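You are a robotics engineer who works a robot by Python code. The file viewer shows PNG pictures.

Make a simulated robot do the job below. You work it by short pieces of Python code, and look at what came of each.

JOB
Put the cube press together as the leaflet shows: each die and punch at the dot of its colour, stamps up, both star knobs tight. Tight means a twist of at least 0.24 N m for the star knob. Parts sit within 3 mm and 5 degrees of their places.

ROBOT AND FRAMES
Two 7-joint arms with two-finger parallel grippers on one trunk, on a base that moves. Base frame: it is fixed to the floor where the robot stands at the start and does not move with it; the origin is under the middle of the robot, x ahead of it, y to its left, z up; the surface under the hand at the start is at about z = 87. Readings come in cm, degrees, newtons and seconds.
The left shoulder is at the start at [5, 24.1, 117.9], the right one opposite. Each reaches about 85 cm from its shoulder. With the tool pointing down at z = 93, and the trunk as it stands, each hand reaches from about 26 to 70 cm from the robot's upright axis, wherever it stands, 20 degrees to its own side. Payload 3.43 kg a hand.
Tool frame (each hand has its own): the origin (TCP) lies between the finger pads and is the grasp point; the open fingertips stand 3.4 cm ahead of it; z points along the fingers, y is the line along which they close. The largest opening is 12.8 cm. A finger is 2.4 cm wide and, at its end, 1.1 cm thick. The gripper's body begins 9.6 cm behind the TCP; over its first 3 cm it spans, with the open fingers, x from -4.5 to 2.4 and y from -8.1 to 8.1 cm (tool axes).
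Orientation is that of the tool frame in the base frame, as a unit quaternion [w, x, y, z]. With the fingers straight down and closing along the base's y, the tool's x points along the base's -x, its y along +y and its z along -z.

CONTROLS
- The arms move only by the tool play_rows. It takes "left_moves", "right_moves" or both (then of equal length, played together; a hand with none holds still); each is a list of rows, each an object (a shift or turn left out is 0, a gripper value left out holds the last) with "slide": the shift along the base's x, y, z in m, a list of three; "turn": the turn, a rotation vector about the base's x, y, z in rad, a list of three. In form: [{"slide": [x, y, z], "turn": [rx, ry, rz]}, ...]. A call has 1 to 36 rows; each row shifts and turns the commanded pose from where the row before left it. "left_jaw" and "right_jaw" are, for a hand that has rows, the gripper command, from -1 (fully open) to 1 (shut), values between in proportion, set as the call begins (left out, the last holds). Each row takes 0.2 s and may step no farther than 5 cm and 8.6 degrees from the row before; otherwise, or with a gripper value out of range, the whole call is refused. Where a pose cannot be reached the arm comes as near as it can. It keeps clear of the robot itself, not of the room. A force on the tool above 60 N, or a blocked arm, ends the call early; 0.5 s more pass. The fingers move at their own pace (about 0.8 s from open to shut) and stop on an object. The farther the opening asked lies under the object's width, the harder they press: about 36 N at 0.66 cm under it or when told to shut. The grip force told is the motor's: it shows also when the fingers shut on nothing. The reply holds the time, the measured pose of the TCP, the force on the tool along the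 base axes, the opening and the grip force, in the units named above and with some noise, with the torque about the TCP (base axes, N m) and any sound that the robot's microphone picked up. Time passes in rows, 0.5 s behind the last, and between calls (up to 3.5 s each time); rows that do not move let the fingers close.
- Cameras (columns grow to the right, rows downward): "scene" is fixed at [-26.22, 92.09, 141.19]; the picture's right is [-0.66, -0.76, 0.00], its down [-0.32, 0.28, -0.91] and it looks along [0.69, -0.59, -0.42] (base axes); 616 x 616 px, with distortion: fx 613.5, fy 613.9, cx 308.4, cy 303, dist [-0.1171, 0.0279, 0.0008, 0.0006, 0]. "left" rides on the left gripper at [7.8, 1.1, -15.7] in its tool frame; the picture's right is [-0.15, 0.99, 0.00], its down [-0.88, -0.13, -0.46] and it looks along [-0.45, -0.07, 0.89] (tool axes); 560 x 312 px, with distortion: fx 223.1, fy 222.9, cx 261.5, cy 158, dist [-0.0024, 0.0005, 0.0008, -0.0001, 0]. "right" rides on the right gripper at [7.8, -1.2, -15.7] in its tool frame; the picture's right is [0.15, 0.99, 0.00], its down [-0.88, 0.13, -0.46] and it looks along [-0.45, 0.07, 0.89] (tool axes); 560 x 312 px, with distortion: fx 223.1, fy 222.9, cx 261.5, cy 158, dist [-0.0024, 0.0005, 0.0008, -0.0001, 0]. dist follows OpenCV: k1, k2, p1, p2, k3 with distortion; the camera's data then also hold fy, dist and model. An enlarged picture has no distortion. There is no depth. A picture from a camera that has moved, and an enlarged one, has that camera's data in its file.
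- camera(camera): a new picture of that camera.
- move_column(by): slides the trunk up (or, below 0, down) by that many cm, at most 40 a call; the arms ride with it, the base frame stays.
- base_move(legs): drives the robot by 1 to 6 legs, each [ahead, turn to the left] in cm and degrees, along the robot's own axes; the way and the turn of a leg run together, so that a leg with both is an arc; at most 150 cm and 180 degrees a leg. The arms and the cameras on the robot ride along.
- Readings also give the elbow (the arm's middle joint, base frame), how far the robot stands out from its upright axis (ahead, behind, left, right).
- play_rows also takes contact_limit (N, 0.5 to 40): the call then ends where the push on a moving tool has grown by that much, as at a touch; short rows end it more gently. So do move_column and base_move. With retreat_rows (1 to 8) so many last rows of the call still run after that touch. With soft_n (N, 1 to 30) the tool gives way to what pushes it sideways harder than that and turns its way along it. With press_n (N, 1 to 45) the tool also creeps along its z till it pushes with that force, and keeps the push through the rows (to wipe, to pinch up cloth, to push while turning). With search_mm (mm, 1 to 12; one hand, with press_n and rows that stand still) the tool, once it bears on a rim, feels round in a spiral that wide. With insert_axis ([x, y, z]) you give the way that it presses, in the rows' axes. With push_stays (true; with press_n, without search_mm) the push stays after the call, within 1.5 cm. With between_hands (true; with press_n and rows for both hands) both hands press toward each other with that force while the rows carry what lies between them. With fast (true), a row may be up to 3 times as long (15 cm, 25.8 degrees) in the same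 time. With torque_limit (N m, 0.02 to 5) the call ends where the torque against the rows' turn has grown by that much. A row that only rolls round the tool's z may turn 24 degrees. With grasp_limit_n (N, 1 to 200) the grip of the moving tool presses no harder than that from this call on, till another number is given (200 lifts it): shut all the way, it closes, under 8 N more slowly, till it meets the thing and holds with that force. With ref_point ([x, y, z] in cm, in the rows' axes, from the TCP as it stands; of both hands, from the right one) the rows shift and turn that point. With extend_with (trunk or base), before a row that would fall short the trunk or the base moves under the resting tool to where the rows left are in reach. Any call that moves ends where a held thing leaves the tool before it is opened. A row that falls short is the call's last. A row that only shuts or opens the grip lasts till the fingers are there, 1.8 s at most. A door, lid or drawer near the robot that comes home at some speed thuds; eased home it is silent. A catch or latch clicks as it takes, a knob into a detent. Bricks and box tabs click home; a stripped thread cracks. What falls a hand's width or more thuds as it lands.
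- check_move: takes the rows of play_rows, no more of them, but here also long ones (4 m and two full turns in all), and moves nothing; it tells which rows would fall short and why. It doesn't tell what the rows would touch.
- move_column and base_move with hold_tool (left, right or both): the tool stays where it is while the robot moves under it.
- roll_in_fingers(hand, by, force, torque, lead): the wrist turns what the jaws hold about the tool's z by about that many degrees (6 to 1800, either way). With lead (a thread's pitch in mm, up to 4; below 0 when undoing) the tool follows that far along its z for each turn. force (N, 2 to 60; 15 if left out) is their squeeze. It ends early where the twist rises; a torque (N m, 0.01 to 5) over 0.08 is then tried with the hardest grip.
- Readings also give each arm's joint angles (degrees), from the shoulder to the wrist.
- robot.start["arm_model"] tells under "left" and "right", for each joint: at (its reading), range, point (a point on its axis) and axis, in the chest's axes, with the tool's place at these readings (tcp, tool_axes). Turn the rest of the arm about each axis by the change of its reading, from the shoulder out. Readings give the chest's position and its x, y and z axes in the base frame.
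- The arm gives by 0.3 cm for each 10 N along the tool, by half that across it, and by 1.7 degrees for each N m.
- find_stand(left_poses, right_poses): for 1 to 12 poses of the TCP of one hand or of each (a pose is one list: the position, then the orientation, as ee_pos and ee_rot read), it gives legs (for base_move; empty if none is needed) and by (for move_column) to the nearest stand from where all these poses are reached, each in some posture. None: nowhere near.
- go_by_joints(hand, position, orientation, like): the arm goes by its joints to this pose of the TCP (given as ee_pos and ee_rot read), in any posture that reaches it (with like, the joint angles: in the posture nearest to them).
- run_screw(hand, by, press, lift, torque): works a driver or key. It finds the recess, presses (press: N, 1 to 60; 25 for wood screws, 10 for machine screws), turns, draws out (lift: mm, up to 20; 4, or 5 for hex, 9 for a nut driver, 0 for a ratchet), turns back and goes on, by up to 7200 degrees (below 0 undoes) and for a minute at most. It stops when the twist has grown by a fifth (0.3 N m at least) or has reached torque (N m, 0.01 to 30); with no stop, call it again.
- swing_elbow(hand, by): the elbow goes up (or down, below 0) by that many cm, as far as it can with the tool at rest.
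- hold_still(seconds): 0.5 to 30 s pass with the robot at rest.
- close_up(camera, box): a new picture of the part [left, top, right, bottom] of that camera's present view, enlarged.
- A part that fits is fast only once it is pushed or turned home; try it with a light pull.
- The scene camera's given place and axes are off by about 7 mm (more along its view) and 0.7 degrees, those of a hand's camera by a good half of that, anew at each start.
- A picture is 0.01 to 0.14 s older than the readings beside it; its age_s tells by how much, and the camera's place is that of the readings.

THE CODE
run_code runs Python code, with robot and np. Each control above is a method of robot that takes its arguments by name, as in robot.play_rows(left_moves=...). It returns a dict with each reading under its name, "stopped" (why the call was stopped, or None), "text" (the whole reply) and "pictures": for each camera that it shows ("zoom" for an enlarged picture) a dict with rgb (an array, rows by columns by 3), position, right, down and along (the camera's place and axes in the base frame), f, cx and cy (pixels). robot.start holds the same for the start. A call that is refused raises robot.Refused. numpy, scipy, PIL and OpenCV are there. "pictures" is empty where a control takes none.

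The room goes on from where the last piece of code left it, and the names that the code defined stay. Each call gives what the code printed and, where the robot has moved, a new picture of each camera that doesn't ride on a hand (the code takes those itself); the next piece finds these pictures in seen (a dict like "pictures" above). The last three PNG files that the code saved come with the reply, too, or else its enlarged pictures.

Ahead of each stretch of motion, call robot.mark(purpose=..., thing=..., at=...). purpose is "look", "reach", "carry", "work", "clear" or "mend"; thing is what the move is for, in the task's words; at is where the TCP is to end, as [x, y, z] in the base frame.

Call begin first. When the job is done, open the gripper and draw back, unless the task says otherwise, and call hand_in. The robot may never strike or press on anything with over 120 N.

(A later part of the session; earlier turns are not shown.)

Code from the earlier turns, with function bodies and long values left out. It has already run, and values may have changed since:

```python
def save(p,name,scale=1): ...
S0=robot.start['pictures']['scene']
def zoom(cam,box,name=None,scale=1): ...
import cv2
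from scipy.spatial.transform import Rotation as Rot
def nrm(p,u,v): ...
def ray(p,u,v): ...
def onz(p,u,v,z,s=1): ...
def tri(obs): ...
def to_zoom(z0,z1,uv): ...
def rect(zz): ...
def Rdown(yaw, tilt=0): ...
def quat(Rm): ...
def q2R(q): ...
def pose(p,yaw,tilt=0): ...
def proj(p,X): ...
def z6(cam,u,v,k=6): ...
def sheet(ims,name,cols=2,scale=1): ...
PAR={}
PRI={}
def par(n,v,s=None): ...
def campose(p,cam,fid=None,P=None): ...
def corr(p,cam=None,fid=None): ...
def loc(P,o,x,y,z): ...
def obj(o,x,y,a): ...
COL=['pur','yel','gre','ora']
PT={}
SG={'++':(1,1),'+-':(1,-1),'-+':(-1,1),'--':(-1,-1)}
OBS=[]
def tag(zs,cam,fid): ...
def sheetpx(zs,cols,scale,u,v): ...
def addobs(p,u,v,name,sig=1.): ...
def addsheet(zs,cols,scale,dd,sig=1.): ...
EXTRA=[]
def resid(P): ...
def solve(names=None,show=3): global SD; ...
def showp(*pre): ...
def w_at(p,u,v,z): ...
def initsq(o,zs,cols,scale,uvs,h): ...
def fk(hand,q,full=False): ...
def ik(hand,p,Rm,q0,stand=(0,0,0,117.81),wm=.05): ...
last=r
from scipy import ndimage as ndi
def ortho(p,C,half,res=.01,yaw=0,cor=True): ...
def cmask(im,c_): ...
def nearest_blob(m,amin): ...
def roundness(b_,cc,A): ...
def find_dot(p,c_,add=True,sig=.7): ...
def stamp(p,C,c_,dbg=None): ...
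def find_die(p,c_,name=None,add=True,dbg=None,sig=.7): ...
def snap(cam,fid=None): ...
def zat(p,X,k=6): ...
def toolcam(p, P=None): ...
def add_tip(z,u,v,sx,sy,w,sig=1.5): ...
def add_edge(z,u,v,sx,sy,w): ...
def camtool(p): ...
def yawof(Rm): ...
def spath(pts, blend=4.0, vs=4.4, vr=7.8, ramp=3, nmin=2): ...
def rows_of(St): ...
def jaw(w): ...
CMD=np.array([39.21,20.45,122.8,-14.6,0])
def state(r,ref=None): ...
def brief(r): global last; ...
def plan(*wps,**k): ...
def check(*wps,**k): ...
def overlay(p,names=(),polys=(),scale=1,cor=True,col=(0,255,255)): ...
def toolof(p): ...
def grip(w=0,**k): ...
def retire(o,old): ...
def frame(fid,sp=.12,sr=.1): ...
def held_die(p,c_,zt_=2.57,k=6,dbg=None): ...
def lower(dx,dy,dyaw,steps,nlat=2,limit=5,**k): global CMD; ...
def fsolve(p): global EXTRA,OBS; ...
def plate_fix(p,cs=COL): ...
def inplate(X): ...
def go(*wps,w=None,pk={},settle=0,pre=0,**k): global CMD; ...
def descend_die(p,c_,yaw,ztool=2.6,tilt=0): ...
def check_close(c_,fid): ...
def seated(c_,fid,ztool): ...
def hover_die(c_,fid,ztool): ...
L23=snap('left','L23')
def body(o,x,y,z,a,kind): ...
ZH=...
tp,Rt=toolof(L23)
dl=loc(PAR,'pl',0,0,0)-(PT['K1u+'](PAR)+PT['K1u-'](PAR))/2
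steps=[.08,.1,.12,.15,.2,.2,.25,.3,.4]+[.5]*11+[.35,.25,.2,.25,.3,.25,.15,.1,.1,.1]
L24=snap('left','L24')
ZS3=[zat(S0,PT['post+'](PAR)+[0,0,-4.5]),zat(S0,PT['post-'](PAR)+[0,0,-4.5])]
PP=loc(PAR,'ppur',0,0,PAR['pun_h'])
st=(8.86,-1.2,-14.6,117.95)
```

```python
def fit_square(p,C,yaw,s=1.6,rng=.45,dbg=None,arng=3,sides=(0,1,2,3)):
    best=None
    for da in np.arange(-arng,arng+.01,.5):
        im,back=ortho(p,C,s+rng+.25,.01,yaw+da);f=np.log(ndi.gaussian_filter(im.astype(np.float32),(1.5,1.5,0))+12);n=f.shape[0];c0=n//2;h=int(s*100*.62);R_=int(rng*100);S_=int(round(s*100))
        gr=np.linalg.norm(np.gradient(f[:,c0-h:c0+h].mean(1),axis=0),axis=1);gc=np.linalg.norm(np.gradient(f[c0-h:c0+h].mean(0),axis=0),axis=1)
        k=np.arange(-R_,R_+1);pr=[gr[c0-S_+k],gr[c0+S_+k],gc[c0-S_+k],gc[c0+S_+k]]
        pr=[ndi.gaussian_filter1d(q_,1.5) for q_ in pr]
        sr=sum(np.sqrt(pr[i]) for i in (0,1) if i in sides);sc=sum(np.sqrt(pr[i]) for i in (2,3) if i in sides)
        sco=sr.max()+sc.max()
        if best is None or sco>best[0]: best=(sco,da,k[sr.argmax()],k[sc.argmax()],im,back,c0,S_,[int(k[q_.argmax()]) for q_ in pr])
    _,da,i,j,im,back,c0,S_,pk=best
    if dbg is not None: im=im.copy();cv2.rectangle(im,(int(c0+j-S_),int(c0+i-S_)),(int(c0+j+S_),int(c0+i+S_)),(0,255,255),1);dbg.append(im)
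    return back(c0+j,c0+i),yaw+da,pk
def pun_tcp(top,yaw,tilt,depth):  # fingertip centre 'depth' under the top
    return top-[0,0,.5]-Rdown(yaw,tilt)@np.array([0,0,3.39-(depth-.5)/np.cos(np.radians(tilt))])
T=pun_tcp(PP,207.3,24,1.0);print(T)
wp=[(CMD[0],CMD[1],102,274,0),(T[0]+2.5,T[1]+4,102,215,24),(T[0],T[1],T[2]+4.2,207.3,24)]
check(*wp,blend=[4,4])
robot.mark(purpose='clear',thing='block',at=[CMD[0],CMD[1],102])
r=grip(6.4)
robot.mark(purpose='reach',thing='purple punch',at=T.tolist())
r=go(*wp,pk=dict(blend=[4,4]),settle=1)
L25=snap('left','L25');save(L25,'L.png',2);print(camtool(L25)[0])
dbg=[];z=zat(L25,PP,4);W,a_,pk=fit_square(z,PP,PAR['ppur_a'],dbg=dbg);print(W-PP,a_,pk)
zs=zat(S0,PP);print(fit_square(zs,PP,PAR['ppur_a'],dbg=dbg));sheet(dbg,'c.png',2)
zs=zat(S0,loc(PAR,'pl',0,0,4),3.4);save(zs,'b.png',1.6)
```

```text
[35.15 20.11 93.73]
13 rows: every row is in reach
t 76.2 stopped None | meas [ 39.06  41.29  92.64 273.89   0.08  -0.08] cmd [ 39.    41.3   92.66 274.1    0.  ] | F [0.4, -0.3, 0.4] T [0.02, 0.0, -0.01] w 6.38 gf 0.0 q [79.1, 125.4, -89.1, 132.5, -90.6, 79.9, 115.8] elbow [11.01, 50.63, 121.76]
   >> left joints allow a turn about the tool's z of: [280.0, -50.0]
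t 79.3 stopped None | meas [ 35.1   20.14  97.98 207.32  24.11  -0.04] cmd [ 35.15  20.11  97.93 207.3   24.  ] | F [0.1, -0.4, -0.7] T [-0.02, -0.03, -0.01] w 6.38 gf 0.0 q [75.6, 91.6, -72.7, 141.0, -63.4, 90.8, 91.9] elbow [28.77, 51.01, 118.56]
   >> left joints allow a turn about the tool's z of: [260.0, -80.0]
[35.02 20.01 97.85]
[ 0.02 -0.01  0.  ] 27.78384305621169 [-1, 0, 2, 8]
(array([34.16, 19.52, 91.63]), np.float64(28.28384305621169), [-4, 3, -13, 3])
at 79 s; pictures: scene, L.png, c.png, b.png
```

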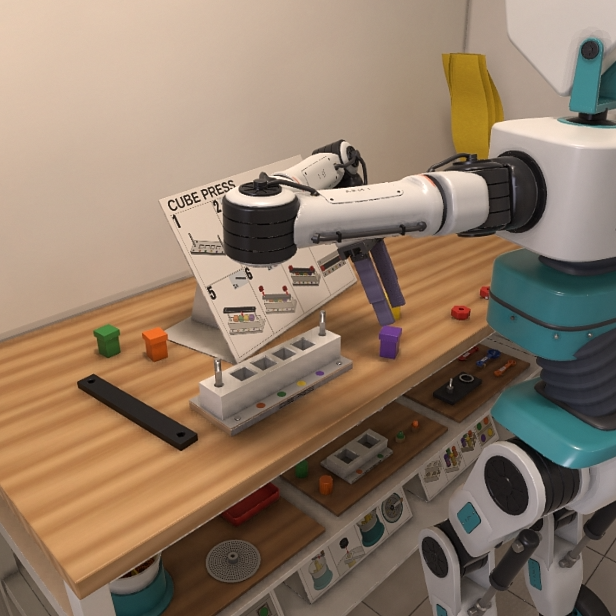

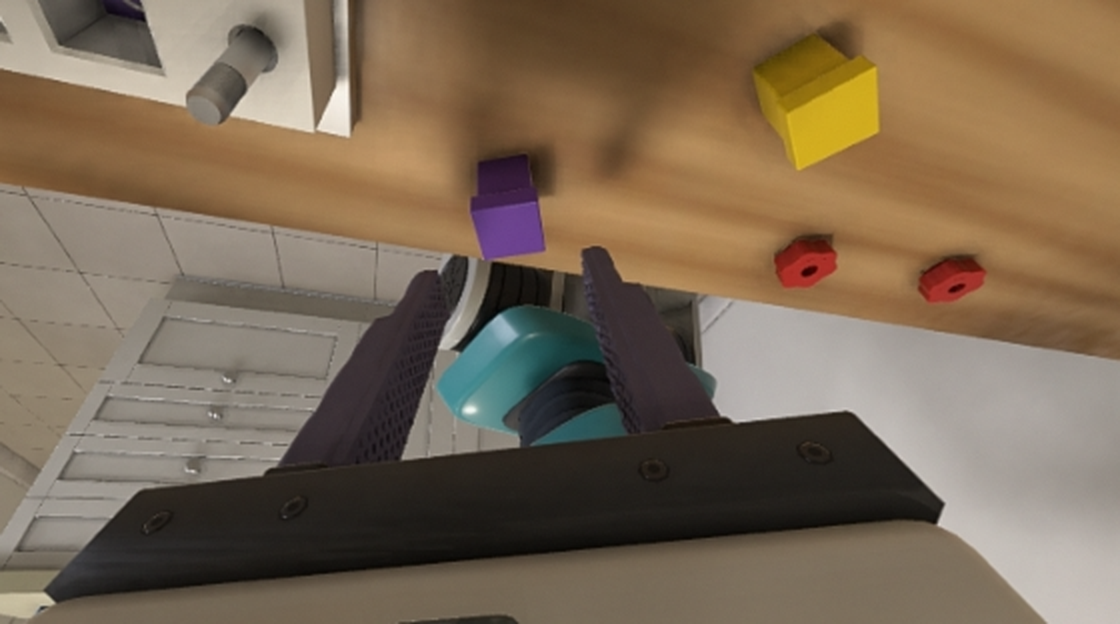

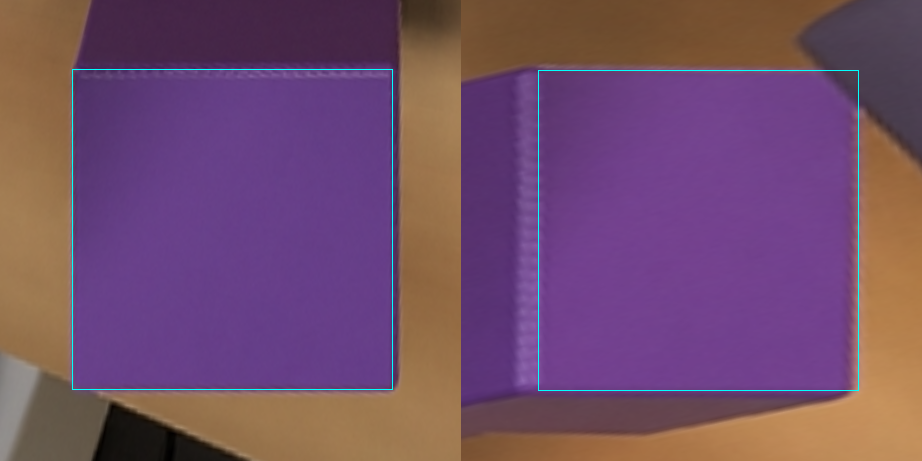

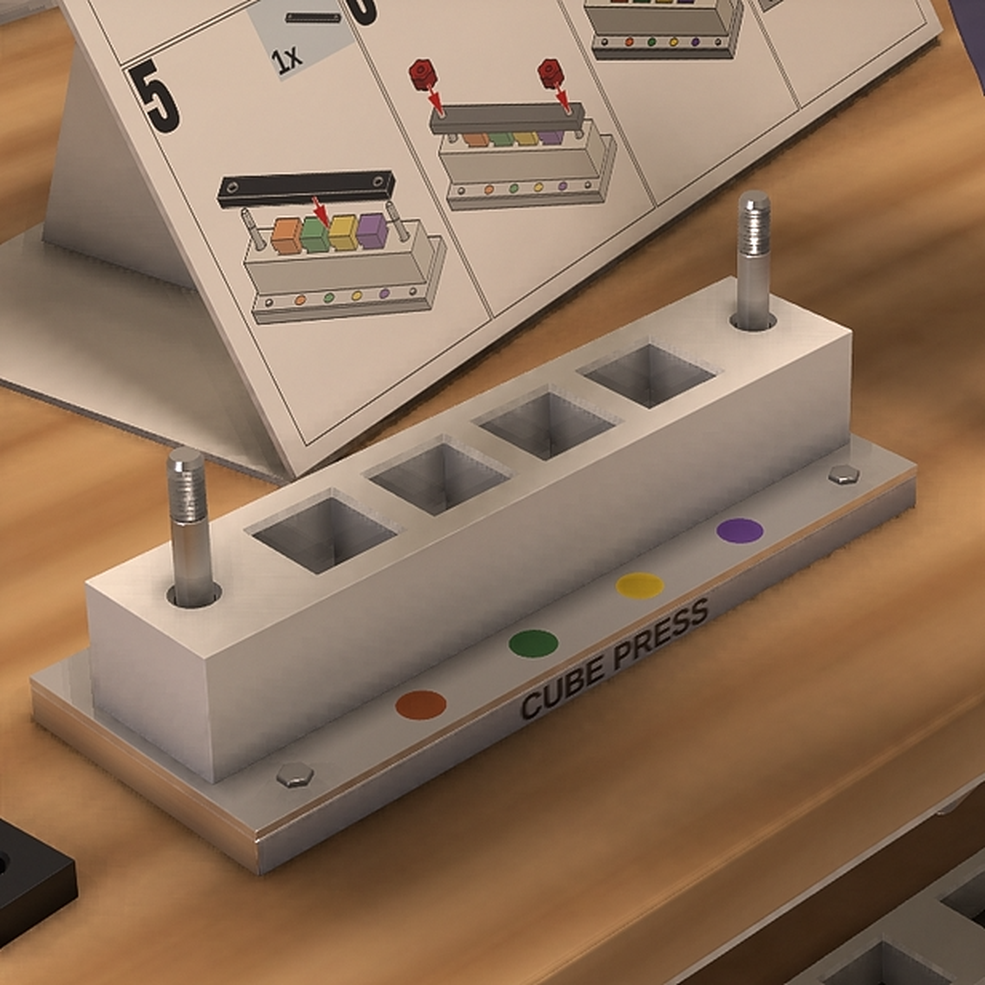

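```python
ZSb=zs
body('K2',39.08,40.99,92.42,93.93,'blk')
addsheet([ZSb],1,1.6,[('K2+-',(85,584)),('K2++',(205,658)),('K2b++',(214,783)),('K2--',(730,275)),('K2-+',(853,331)),('K2b-+',(850,444))],.8)
PRI['K2_p']=(0,.05);PRI['K2_r']=(0,.1);EXTRA.append(lambda P:(P['K2_z']-P['zt']-P['pl_h']-P['blk_h'])/.02)
PT['ppur']=lambda P:loc(P,'ppur',0,0,P['pun_h']);PT['pyel']=lambda P:loc(P,'pyel',0,0,P['pun_h']);PT['pgre']=lambda P:loc(P,'pgre',0,0,P['pun_h']);PT['pora']=lambda P:loc(P,'pora',0,0,P['pun_h'])
addobs(z,*proj(corr(z),W)[0],'ppur',1.5)
for n,uv in (('post-',(204,109)),('pl--',(350,137)),('kA',(809,271)),('kB',(958,287))): addobs(L25,(uv[0]+.5)/2-.5,(uv[1]+.5)/2-.5,n,.4)
zy=zat(L25,PT['pyel'](PAR),4);dbg=[];Wy,ay,pk=fit_square(zy,PT['pyel'](PAR),PAR['pyel_a'],dbg=dbg);print(Wy-PT['pyel'](PAR),ay,pk)
solve(show=4);showp('K2','L25','ppur')
def descend_pun(p,top,yaw,tilt,depth):
    tp,Rt=toolof(p);dl=pun_tcp(top,yaw,tilt,depth)-tp;dy=(yaw-yawof(Rt)+180)%360-180;print('shift',dl,dy)
    return go((*(CMD[:3]+[dl[0],dl[1],dl[2]*.5]),CMD[3]+dy,tilt),(*(CMD[:3]+dl),CMD[3]+dy,tilt),pk=dict(vs=2.,ramp=2,blend=1.2))
def check_close_pun(c_,fid,a):
    p=snap('left',fid);top=PT['p'+c_](PAR);z=zat(p,top,4);dbg=[];W,a_,pk=fit_square(z,top,a,dbg=dbg);tp,Rt=toolof(p)
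    print(W-top,a_,pk,'top in tool',Rt.T@(W-tp));save(z,'a.png',2);sheet(dbg,'c.png',1)
    frac=cmask(dbg[0][110:-110,110:-110],c_).mean();print('colour share',frac)
    if np.linalg.norm(W-top)<.35 and frac>.8: grip();return Rt.T@(W-tp)
r=descend_pun(L25,PT['ppur'](PAR),207.5,24,1.0);rel=check_close_pun('pur','L26',27.5)
```

```text
[0.05 0.04 0.  ] -36.645238761969615 [-3, 3, -14, -5]
rms 0.6850115505226829
   scene None pk_ora++ [-4.31 -3.59]
K2_x=39.07(0.05), K2_y=41.00(0.05), K2_z=92.39(0.09), K2_a=93.94(0.12), K2_p=0.00(0.05), K2_r=0.01(0.10)
L25_tx=0.02(0.07), L25_rx=-0.07(0.08), L25_ty=0.02(0.06), L25_ry=0.00(0.09), L25_tz=0.07(0.06), L25_rz=-0.10(0.08)
ppur_x=34.12(0.04), ppur_y=19.58(0.04), ppur_a=27.28(0.41)
shift [ 0.12  0.08 -4.19] 0.2604693430967018
t 80.4 stopped None | meas [ 35.24  20.08  93.76 207.46  24.03   0.07] cmd [ 35.27  20.2   93.74 207.56  24.  ] | F [-0.6, -0.5, -0.2] T [0.05, -0.02, 0.02] w 6.38 gf 0.0 q [69.6, 91.2, -77.4, 140.4, -71.5, 84.5, 89.2] elbow [28.97, 50.72, 118.25]
   >> left joints allow a turn about the tool's z of: [260.0, -80.0]
[0.19 0.   0.  ] 28.0 [-19, -15, 7, 12] top in tool [-0.14 -0.05  2.28]
colour share 1.0
t 81.6 stopped None | meas [ 35.25  20.1   93.75 207.7   24.04   0.14] cmd [ 35.27  20.2   93.74 207.56  24.  ] | F [1.0, -0.3, 0.0] T [-0.02, 0.01, 0.01] w 3.17 gf 35.9 q [69.6, 91.4, -77.4, 140.5, -71.5, 84.2, 89.4] elbow [28.59, 50.77, 118.24]
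   >> left joints allow a turn about the tool's z of: [260.0, -80.0]
at 82 s; pictures: scene, a.png, c.png
```

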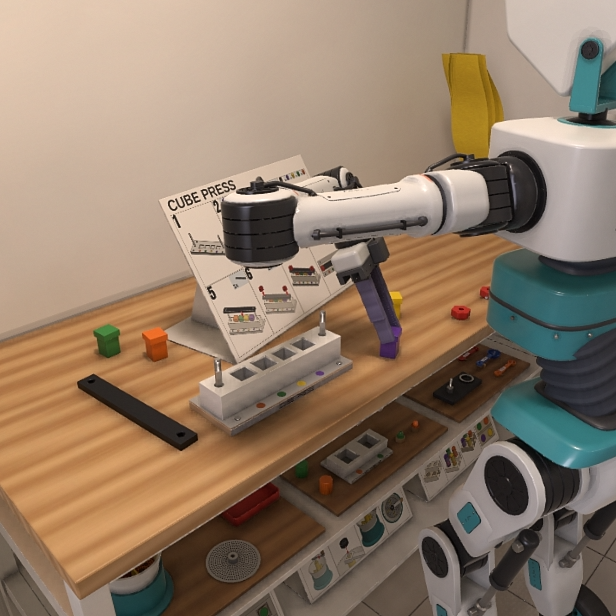

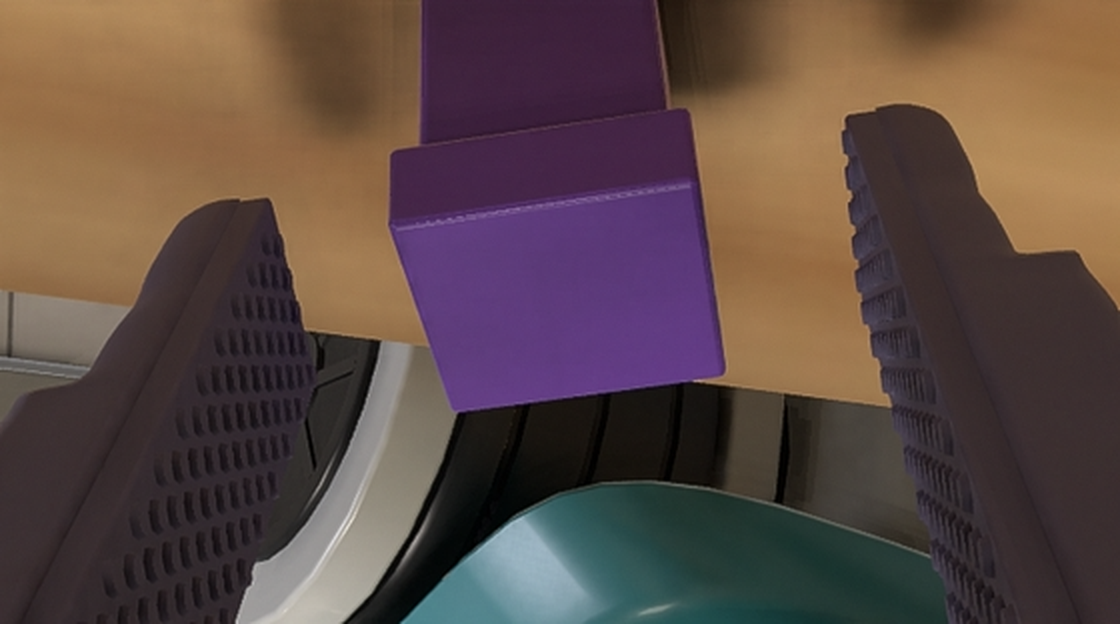

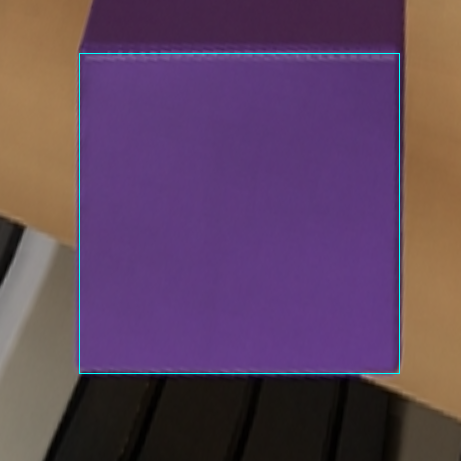

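```python
def hole(c_): i=COL.index(c_);return (PT[f'K2q{i}++'](PAR)+PT[f'K2q{i}--'](PAR))/2
def pbody(o,top,a):
    for n,v in zip(('x','y','z','a'),(*top,a)): par(f'{o}_{n}',v)
    par(o+'_p',0,.7);par(o+'_r',0,.5);PRI[o+'_a']=(a,1.)
    def L(P,x,y,z): return np.array([P[o+'_x'],P[o+'_y'],P[o+'_z']])+Rot.from_euler('ZYX',[P[o+'_a'],P[o+'_p'],P[o+'_r']],degrees=True).as_matrix()@np.array([x,y,z])
    for k,(sx,sy) in SG.items():
        PT[o+k]=lambda P,sx=sx,sy=sy: L(P,sx*P['pun_s'],sy*P['pun_s'],0)
        PT[o+'b'+k]=lambda P,sx=sx,sy=sy: L(P,sx*P['pun_b'],sy*P['pun_b'],-P['pun_h'])
    PT[o]=lambda P:L(P,0,0,0);PT[o+'b']=lambda P:L(P,0,0,-P['pun_h'])
def hover_pun(c_,o,fid,rel):
    p=snap('left',fid);plate_fix(p);tp,Rt=toolof(p);top=tp+Rt@np.array([rel[0],0,rel[2]]);pbody(o,top,(yawof(Rt)+45)%90-45)
    H=hole(c_);zh=[zat(p,(top+H)/2,3.3),zat(p,H+[0,5,0],3.3)];zs=zat(S0,(top+H)/2)
    nm=[n for n in PT if n[:3]=='K2q' or (n.startswith(o) and n[-1] in '+-')]
    sheet([overlay(z_,nm,scale=2) for z_ in zh],'a.png',1);sheet([overlay(zs,nm,scale=2)],'b.png',1);print('top',top,'hole',H,'tool',tp,yawof(Rt))
    return p,zh,zs
H=hole('pur');T=H+[0,0,.8+PAR['pun_h']]-Rdown(273.9,24)@np.array([rel[0],0,rel[2]]);print(H,T)
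robot.mark(purpose='carry',thing='purple punch',at=(T-[0,0,3.6]).tolist())
wp=[(CMD[0]+.3,CMD[1]+.2,105,214,24),(T[0],T[1],105.5,273.9,24),(*T,273.9,24)]
check(*wp,blend=[6,3])
r=go(*wp,pk=dict(blend=[6,3]),settle=1)
L27,zh,zs=hover_pun('pur','P1','L27',rel)
```

```text
[39.5  34.72 92.39] [39.43 35.78 99.86]
13 rows: every row is in reach
t 84.6 stopped None | meas [ 39.51  35.78  99.82 273.96  24.25  -0.1 ] cmd [ 39.43  35.78  99.86 273.9   24.  ] | F [-0.6, 0.3, 0.0] T [0.02, -0.01, 0.0] w 3.17 gf 36.1 q [87.0, 128.2, -83.1, 126.2, -62.6, 85.7, 106.3] elbow [9.32, 50.07, 120.16]
   >> left joints allow a turn about the tool's z of: [290.0, -70.0]
code9:90: RuntimeWarning: Mean of empty slice.
  e=resid(PAR)[:2*len(OBS)].reshape(-1,2);print('rms',np.sqrt((e**2).mean()))
numpy/_core/_methods.py:144: RuntimeWarning: invalid value encountered in scalar divide
  ret = ret.dtype.type(ret / rcount)
rms nan
L27_tx=0.00(0.12), L27_rx=0.00(0.10), L27_ty=0.00(0.12), L27_ry=0.00(0.10), L27_tz=0.00(0.12), L27_rz=0.00(0.10)
top [39.54 34.57 97.78] hole [39.5  34.72 92.39] tool [39.47 35.63 99.81] -86.12883173688445
at 85 s; pictures: scene, a.png, b.png
```

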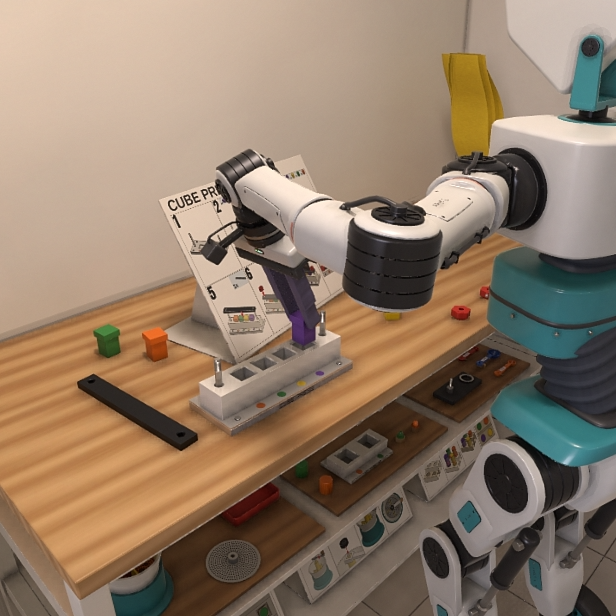

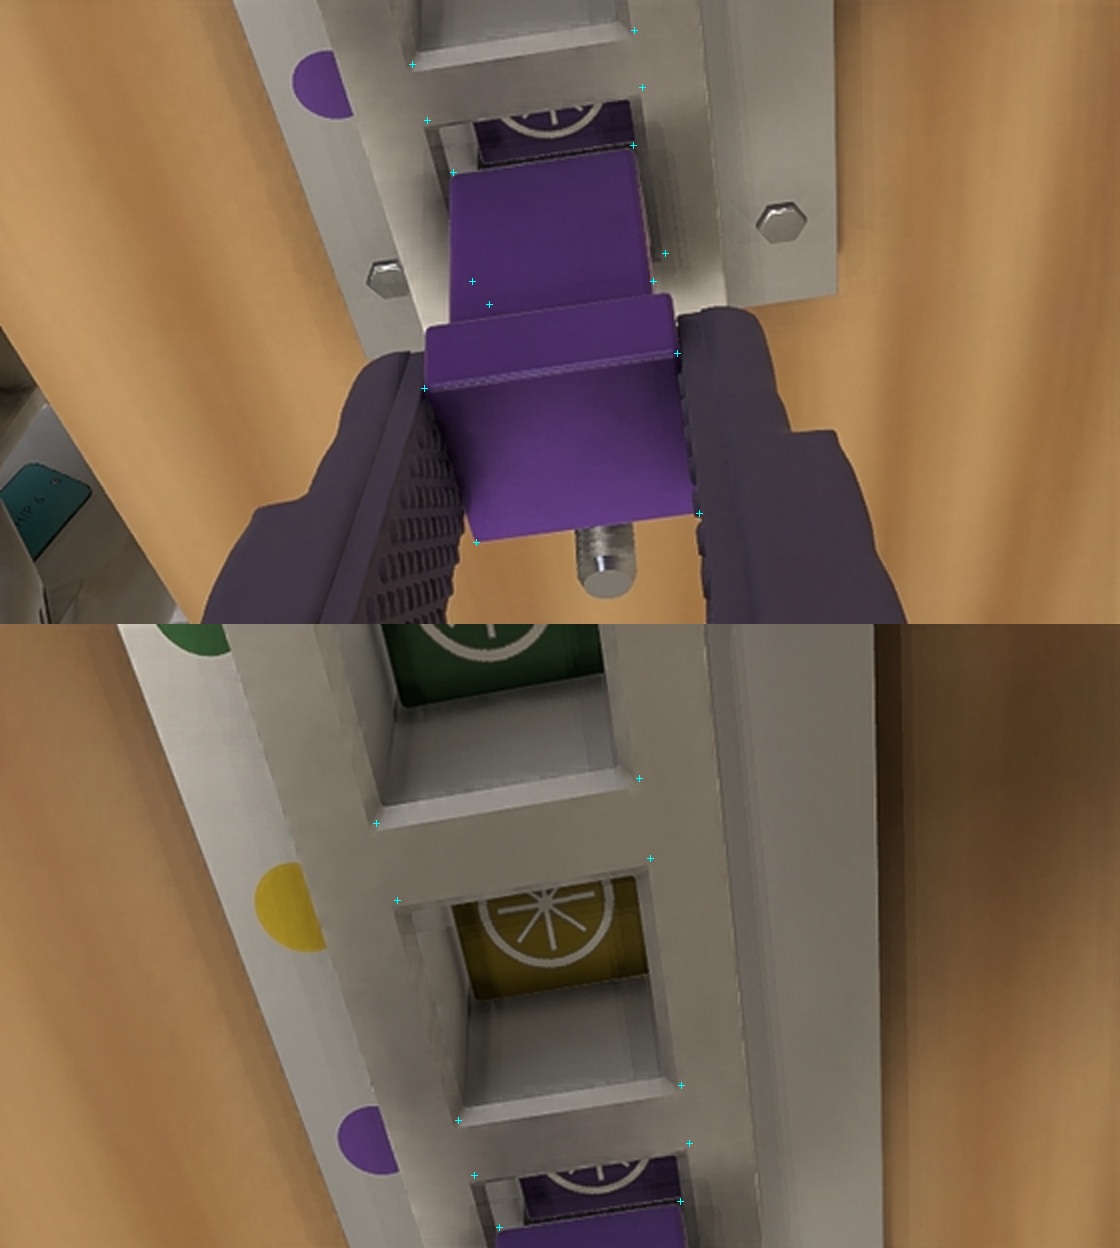

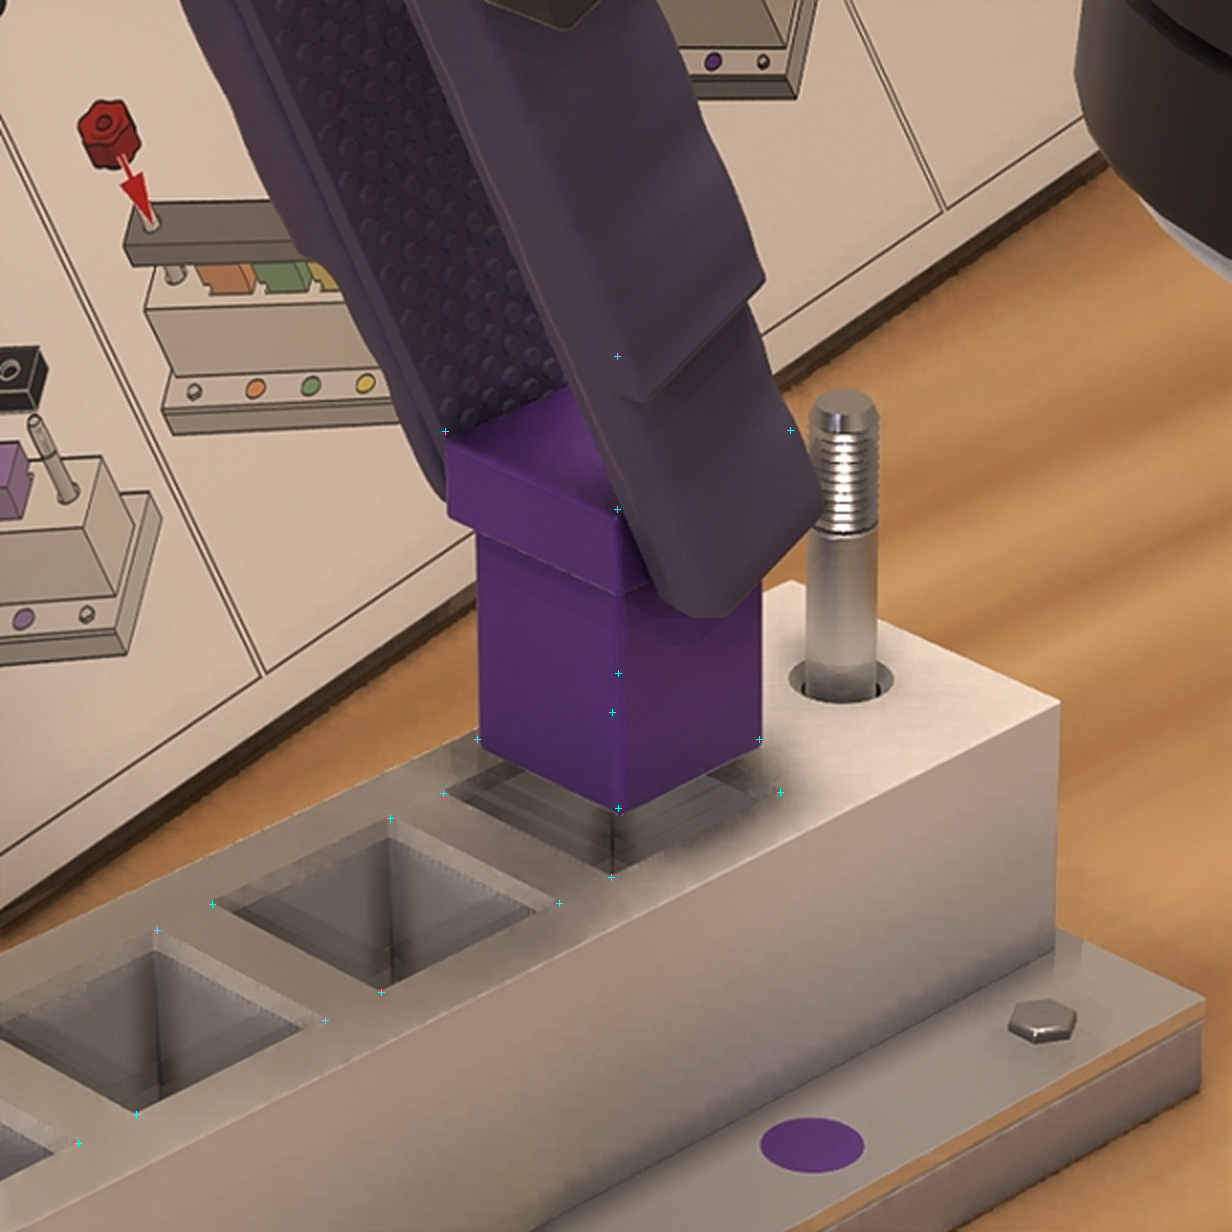

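```python
def lsolve(names,fid,o):
    global OBS,EXTRA
    keep,ke=OBS,EXTRA;OBS=[q for q in OBS if q['p']['fid']==fid or q['name'].startswith(o)];EXTRA=[]
    try: solve([f"{fid}_{a}{k}" for a in 'tr' for k in 'xyz']+[n for n in PAR if n.startswith(o+'_')]+names,show=3)
    finally: OBS,EXTRA=keep,ke
    showp(fid+'_',o+'_')
addsheet(zh,1,2,[('P1-+',(425,390)),('P1++',(678,356)),('P1--',(476,543)),('P1+-',(700,513)),('P1b-+',(452,175)),('P1b++',(633,150)),('K2q1-+',(412,70)),('K2q1--',(634,36)),('K2q2-+',(376,830)),('K2q2--',(639,784)),('B+-',(782,223)),('post-',(607,582)),('pl+-',(836,294))])
addsheet([zs],1,2,[('P1++',(446,437)),('P1-+',(619,515)),('P1b++',(480,745)),('P1b-+',(620,815)),('P1b--',(762,745))])
lsolve([],'L27','P1')
H=hole('pur');print('bottom',inplate(PT['P1b'](PAR)-H),'top',inplate(PT['P1'](PAR)-H))
def insert_pun(c_,o):
    H=hole(c_);Bm=.65*PT[o+'b'](PAR)+.35*PT[o](PAR);dl=H-Bm;gap=PT[o+'b'](PAR)[2]-H[2]
    tot=PT[o+'b'](PAR)[2]-(PAR['zt']+PAR['pl_h']+PAR['seat']);print('shift',dl[:2],'gap',gap,'drop',tot)
    assert np.linalg.norm(dl[:2])<.5 and gap>.3
    st_=[gap*.2,gap*.25,gap*.3,.2,.2,.25,.3];rest=tot-sum(st_)-.45;n=int(np.ceil(rest/.45));st_+=[rest/n]*n+[.25,.15,.1,.1,.1,.1]
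    return lower(dl[0],dl[1],PAR['K2_a']-90-PAR[o+'_a'],st_,nlat=3,limit=7)
z0=toolof(L27)[0][2]
r=insert_pun('pur','P1');print('dropped',z0-r['left_ee_pos'][2])
zs=zat(S0,H+[0,0,1]);sheet([overlay(zs,[H+[sx*1.61,sy*1.61,PAR['seat']+PAR['pun_h']-PAR['blk_h']] for sx,sy in SG.values()][:0],scale=1.5)],'b.png',1)
```

```text
rms 0.35263225075348237
L27_tx=0.00(0.03), L27_rx=0.01(0.09), L27_ty=0.05(0.03), L27_ry=-0.01(0.09), L27_tz=-0.06(0.04), L27_rz=-0.01(0.08)
P1_x=39.54(0.02), P1_y=34.53(0.02), P1_z=97.67(0.02), P1_a=3.74(0.31), P1_p=0.16(0.23), P1_r=-0.03(0.23)
bottom [ 0.02 -0.2   0.65] top [ 0.03 -0.2   5.28]
shift [-0.04  0.2 ] gap 0.6465110576914128 drop 3.4754883322635095
t 88.8 stopped stopped in row 17 (left hand): the force on the tool changed by as much as was asked; the commanded pose now lies on the row's line, as far along as the tool got | meas [ 39.35  36.02  96.35 274.45  24.17  -0.12] cmd [ 39.39  35.97  96.03 274.1   24.  ] | F [-0.3, 0.1, 1.7] T [-0.04, -0.01, 0.0] w 3.17 gf 36.1 q [87.9, 128.6, -91.3, 126.2, -67.2, 80.5, 104.0] elbow [9.08, 49.95, 119.5]
   >> left joints allow a turn about the tool's z of: [280.0, -70.0] | stopped in row 17 (left hand): the force on the tool changed by as much as was asked; the commanded pose now lies on the row's line, as far along as the tool got
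dropped 3.3933188974052513
at 89 s; pictures: scene, b.png
```

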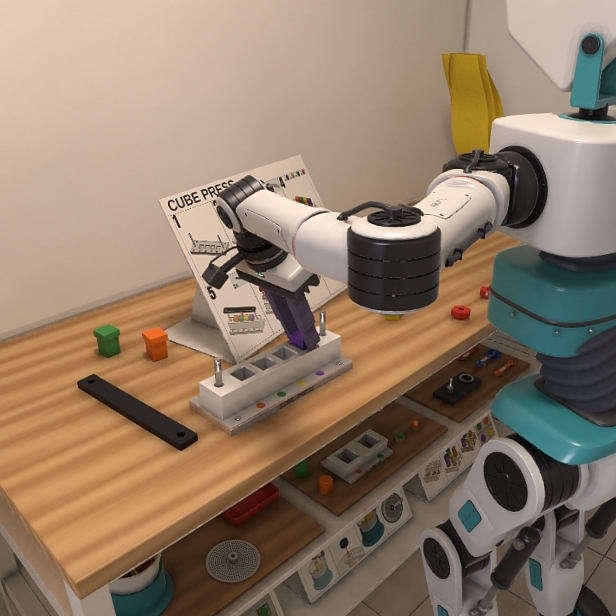

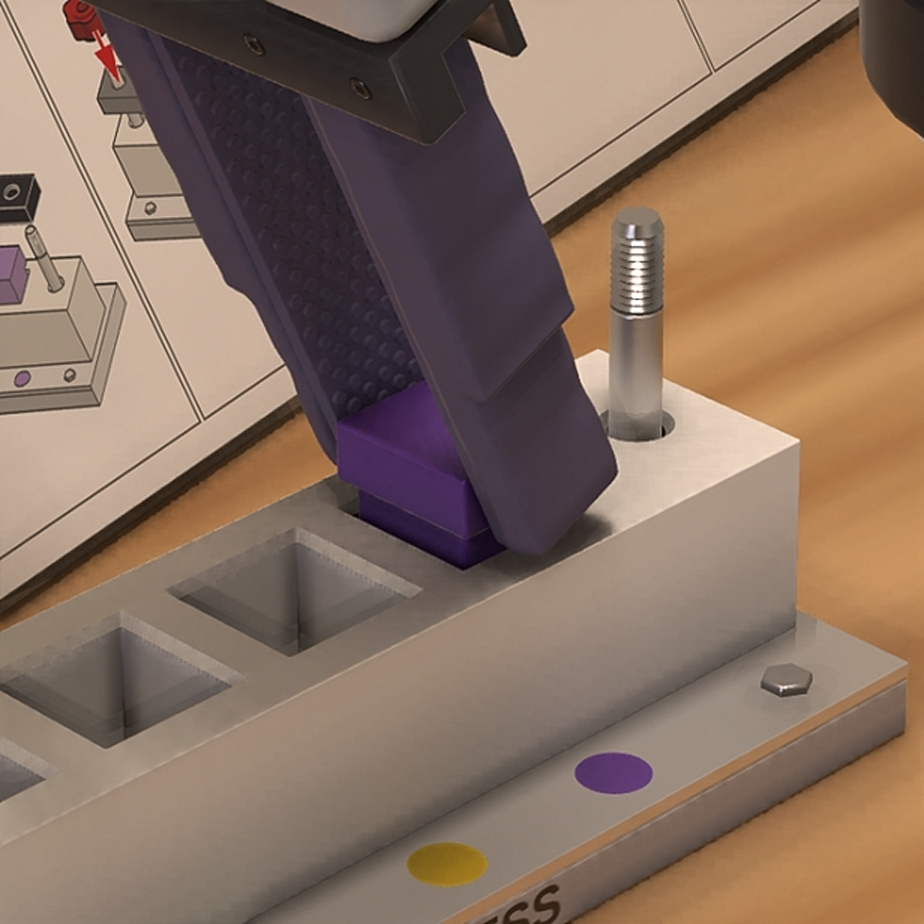

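```python
CMD[:3]=[39.39,35.97,96.35]
PP=PT['pyel'](PAR);T=pun_tcp(PP,232.8,0,1.25);print(PP,PAR['pyel_a'],T)
wp=[(CMD[0],CMD[1]+.8,103,274,22),(T[0]-.5,T[1]+4,103,238,2),(T[0],T[1],T[2]+4.2,232.8,0)]
check(*wp,blend=[3.5,4.5])
robot.mark(purpose='clear',thing='purple punch',at=[CMD[0],CMD[1]+.8,103])
r=grip(5.8)
robot.mark(purpose='reach',thing='yellow punch',at=T.tolist())
r=go(*wp,pk=dict(blend=[3.5,4.5]),settle=1)
L28=snap('left','L28');save(L28,'L.png',2);print(camtool(L28)[0])
dbg=[];z=zat(L28,PP,4);W,a_,pk=fit_square(z,PP,PAR['pyel_a'],dbg=dbg);print(W-PP,a_,pk);sheet(dbg,'c.png',1)
zs=zat(S0,hole('pur')+[0,0,1]);save(zs,'b.png',1.2);Hp=hole('pur')+[0,0,PAR['seat']+PAR['pun_h']-PAR['blk_h']];o_=fit_square(zs,Hp,3.9);print(o_[0]-Hp,o_[1:])
```

```text
[43.62  8.35 91.64] -37.649885933303615 [43.62  8.35 93.78]
11 rows: every row is in reach
t 89.3 stopped None | meas [ 39.35  36.01  96.35 274.45  24.17  -0.12] cmd [ 39.39  35.97  96.35 274.1   24.  ] | F [0.4, 0.2, -0.3] T [-0.01, -0.03, 0.0] w 5.8 gf 0.0 q [87.8, 128.6, -91.3, 126.3, -67.2, 80.5, 104.0] elbow [9.08, 49.95, 119.5]
   >> left joints allow a turn about the tool's z of: [280.0, -70.0]
t 92.1 stopped None | meas [ 43.68   8.32  98.02 233.08  -0.05   0.15] cmd [ 43.62   8.35  97.98 232.8    0.  ] | F [-0.4, 0.3, -1.1] T [0.02, -0.02, -0.01] w 5.8 gf 0.0 q [81.9, 51.1, -75.7, 134.9, -88.2, 99.2, 151.1] elbow [45.63, 37.89, 116.87]
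   >> left joints allow a turn about the tool's z of: [320.0, -20.0]
[43.88  8.09 97.87]
[ 0.32 -0.04  0.  ] -36.649885933303615 [-33, -27, -15, -16]
[-0.06 -0.01  0.  ] (np.float64(4.4), [-1, 17, -10, 1])
at 92 s; pictures: scene, L.png, c.png, b.png
```

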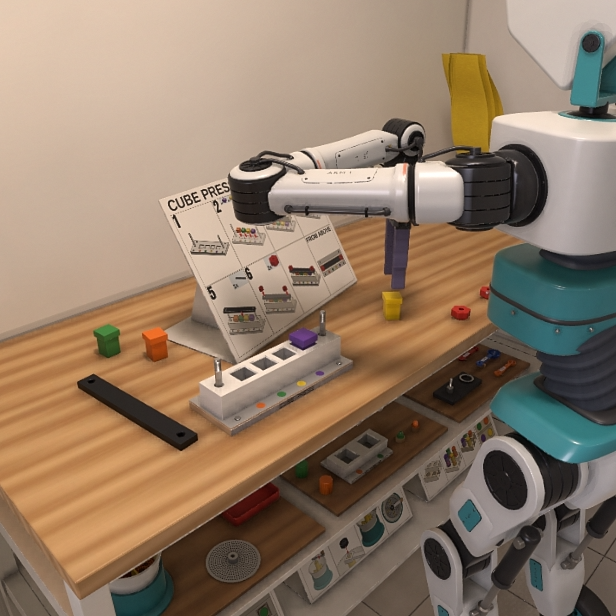

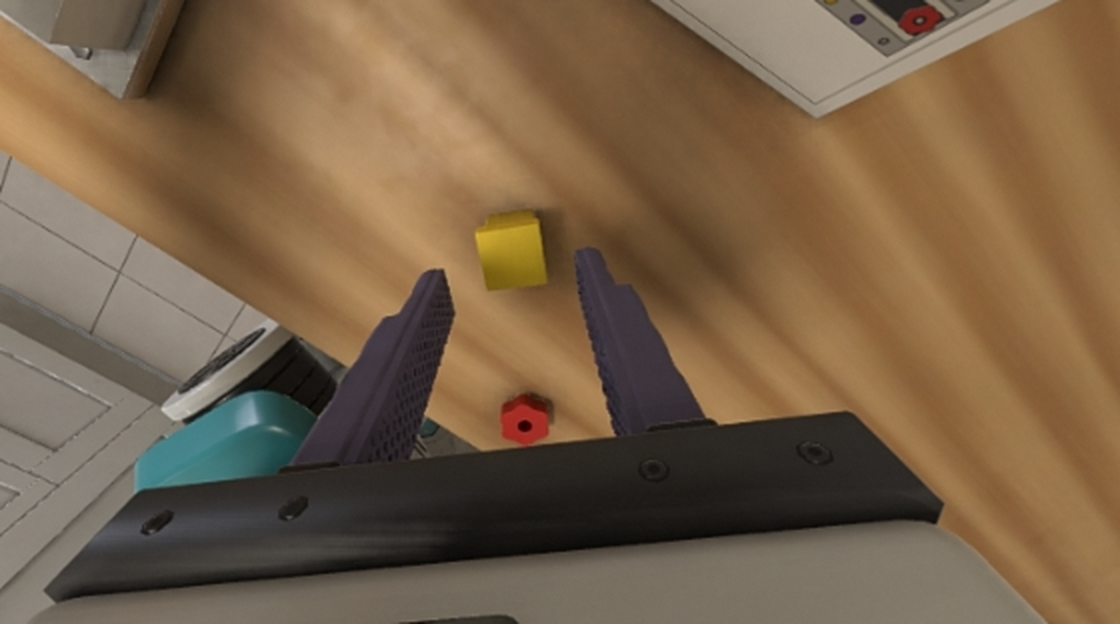

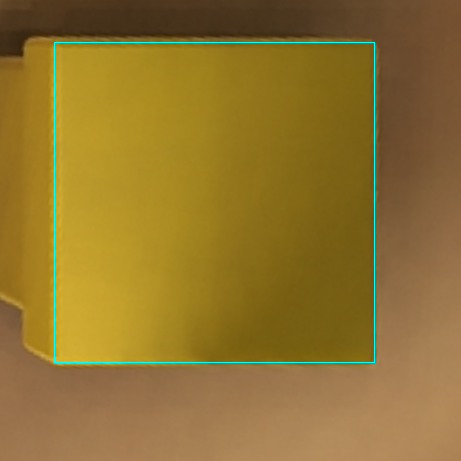

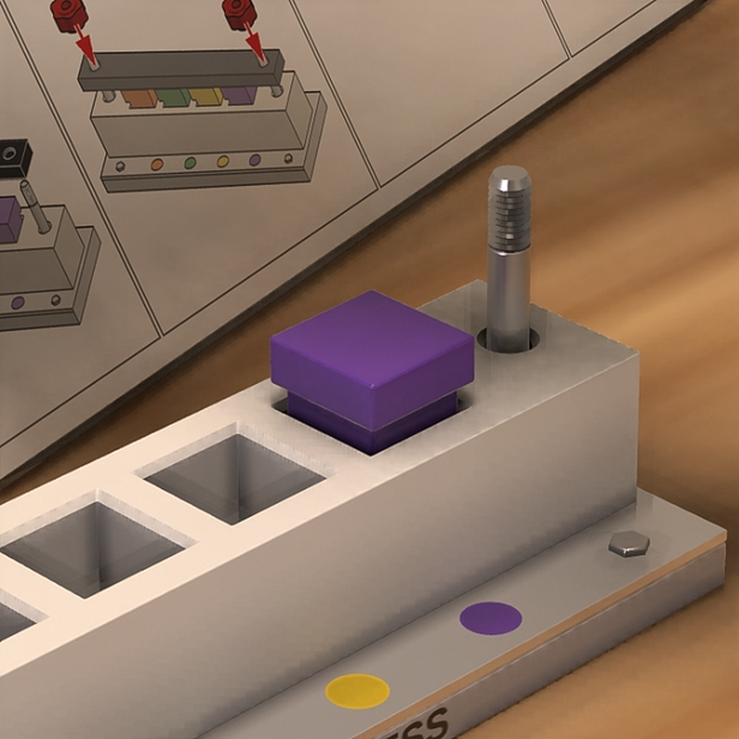

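```python
addobs(z,*proj(corr(z),W)[0],'pyel',1.5)
for n,uv in (('pl--',(123,99)),('kA',(525,426))): addobs(L28,(uv[0]+.5)/2-.5,(uv[1]+.5)/2-.5,n,.5)
fsolve(L28)
r=descend_pun(L28,PT['pyel'](PAR),233.2,0,1.25);rel=check_close_pun('yel','L29',-36.8)
def carry_pun(c_,o,fid,rel,tilt,via):
    H=hole(c_);T=H+[0,0,.8+PAR['pun_h']]-Rdown(273.9,tilt)@np.array([rel[0],0,rel[2]])
    robot.mark(purpose='carry',thing={'yel':'yellow','gre':'green','ora':'orange'}[c_]+' punch',at=(T-[0,0,3.6]).tolist())
    wp=via+[(T[0],T[1],105,273.9,tilt),(*T,273.9,tilt)];bl=[6]*len(via)+[3]
    t_=robot.check_move(left_moves=plan(*wp,blend=bl)[1])['text'];assert 'every row' in t_,t_
    go(*wp,pk=dict(blend=bl),settle=1)
    return hover_pun(c_,o,fid,rel)
def hover_pun(c_,o,fid,rel):
    p=snap('left',fid);tp,Rt=toolof(p);top=tp+Rt@np.array([rel[0],0,rel[2]]);pbody(o,top,(yawof(Rt)+45)%90-45)
    H=hole(c_);zh=[zat(p,(top+H)/2,3.3),zat(p,H+[0,6,0],3.3)];zs=zat(S0,(top+H)/2)
    nm=[n for n in PT if n[:3]=='K2q' or (n.startswith(o) and n[-1] in '+-')]
    sheet([overlay(z_,nm,scale=2) for z_ in zh],'a.png',1);sheet([overlay(zs,nm,scale=2)],'b.png',1);print('top',top,'hole',H,'tool',tp,yawof(Rt))
    return p,zh,zs
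if rel is not None and 3<last['left_gripper_width']<3.3:
    L30,zh,zs=carry_pun('yel','P2','L30',rel,0,[(CMD[0],CMD[1],105,238,0)])
```

```text
rms 0.3750612094845013
L28_tx=-0.23(0.05), L28_rx=0.03(0.09), L28_ty=0.06(0.05), L28_ry=0.07(0.10), L28_tz=0.17(0.06), L28_rz=0.01(0.08)
shift [-0.01  0.19 -4.27] 0.10004188790173885
t 93.4 stopped None | meas [ 43.59   8.44  93.59 233.23  -0.     0.  ] cmd [ 43.61   8.54  93.71 232.9    0.  ] | F [-0.6, -0.5, 0.0] T [0.0, -0.02, 0.0] w 5.8 gf 0.1 q [76.1, 52.1, -79.8, 135.3, -96.7, 95.4, 149.8] elbow [45.21, 38.5, 114.77]
   >> left joints allow a turn about the tool's z of: [320.0, -20.0]
[ 0.09 -0.04  0.  ] -36.8 [-13, -9, -2, -2] top in tool [0.02 0.04 1.96]
colour share 1.0
t 94.7 stopped None | meas [ 43.58   8.45  93.64 233.23  -0.     0.  ] cmd [ 43.61   8.54  93.71 232.9    0.  ] | F [0.2, 0.2, -0.2] T [0.0, 0.0, 0.02] w 3.17 gf 36.6 q [76.2, 52.1, -79.7, 135.3, -96.6, 95.5, 149.8] elbow [44.92, 38.36, 114.55]
   >> left joints allow a turn about the tool's z of: [320.0, -20.0]
t 97.5 stopped None | meas [ 39.28  38.71  99.76 273.81   0.24  -0.09] cmd [ 39.21  38.89  99.78 273.9    0.  ] | F [0.2, -0.3, -0.5] T [0.01, -0.01, 0.0] w 3.17 gf 36.3 q [80.4, 123.8, -74.0, 135.5, -80.5, 91.7, 121.1] elbow [11.69, 50.85, 122.13]
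   >> left joints allow a turn about the tool's z of: [290.0, -50.0]
top [39.29 38.7  97.69] hole [39.21 38.91 92.39] tool [39.29 38.68 99.65] -86.2243958323352
at 98 s; pictures: scene, c.png, a.png, b.png
```

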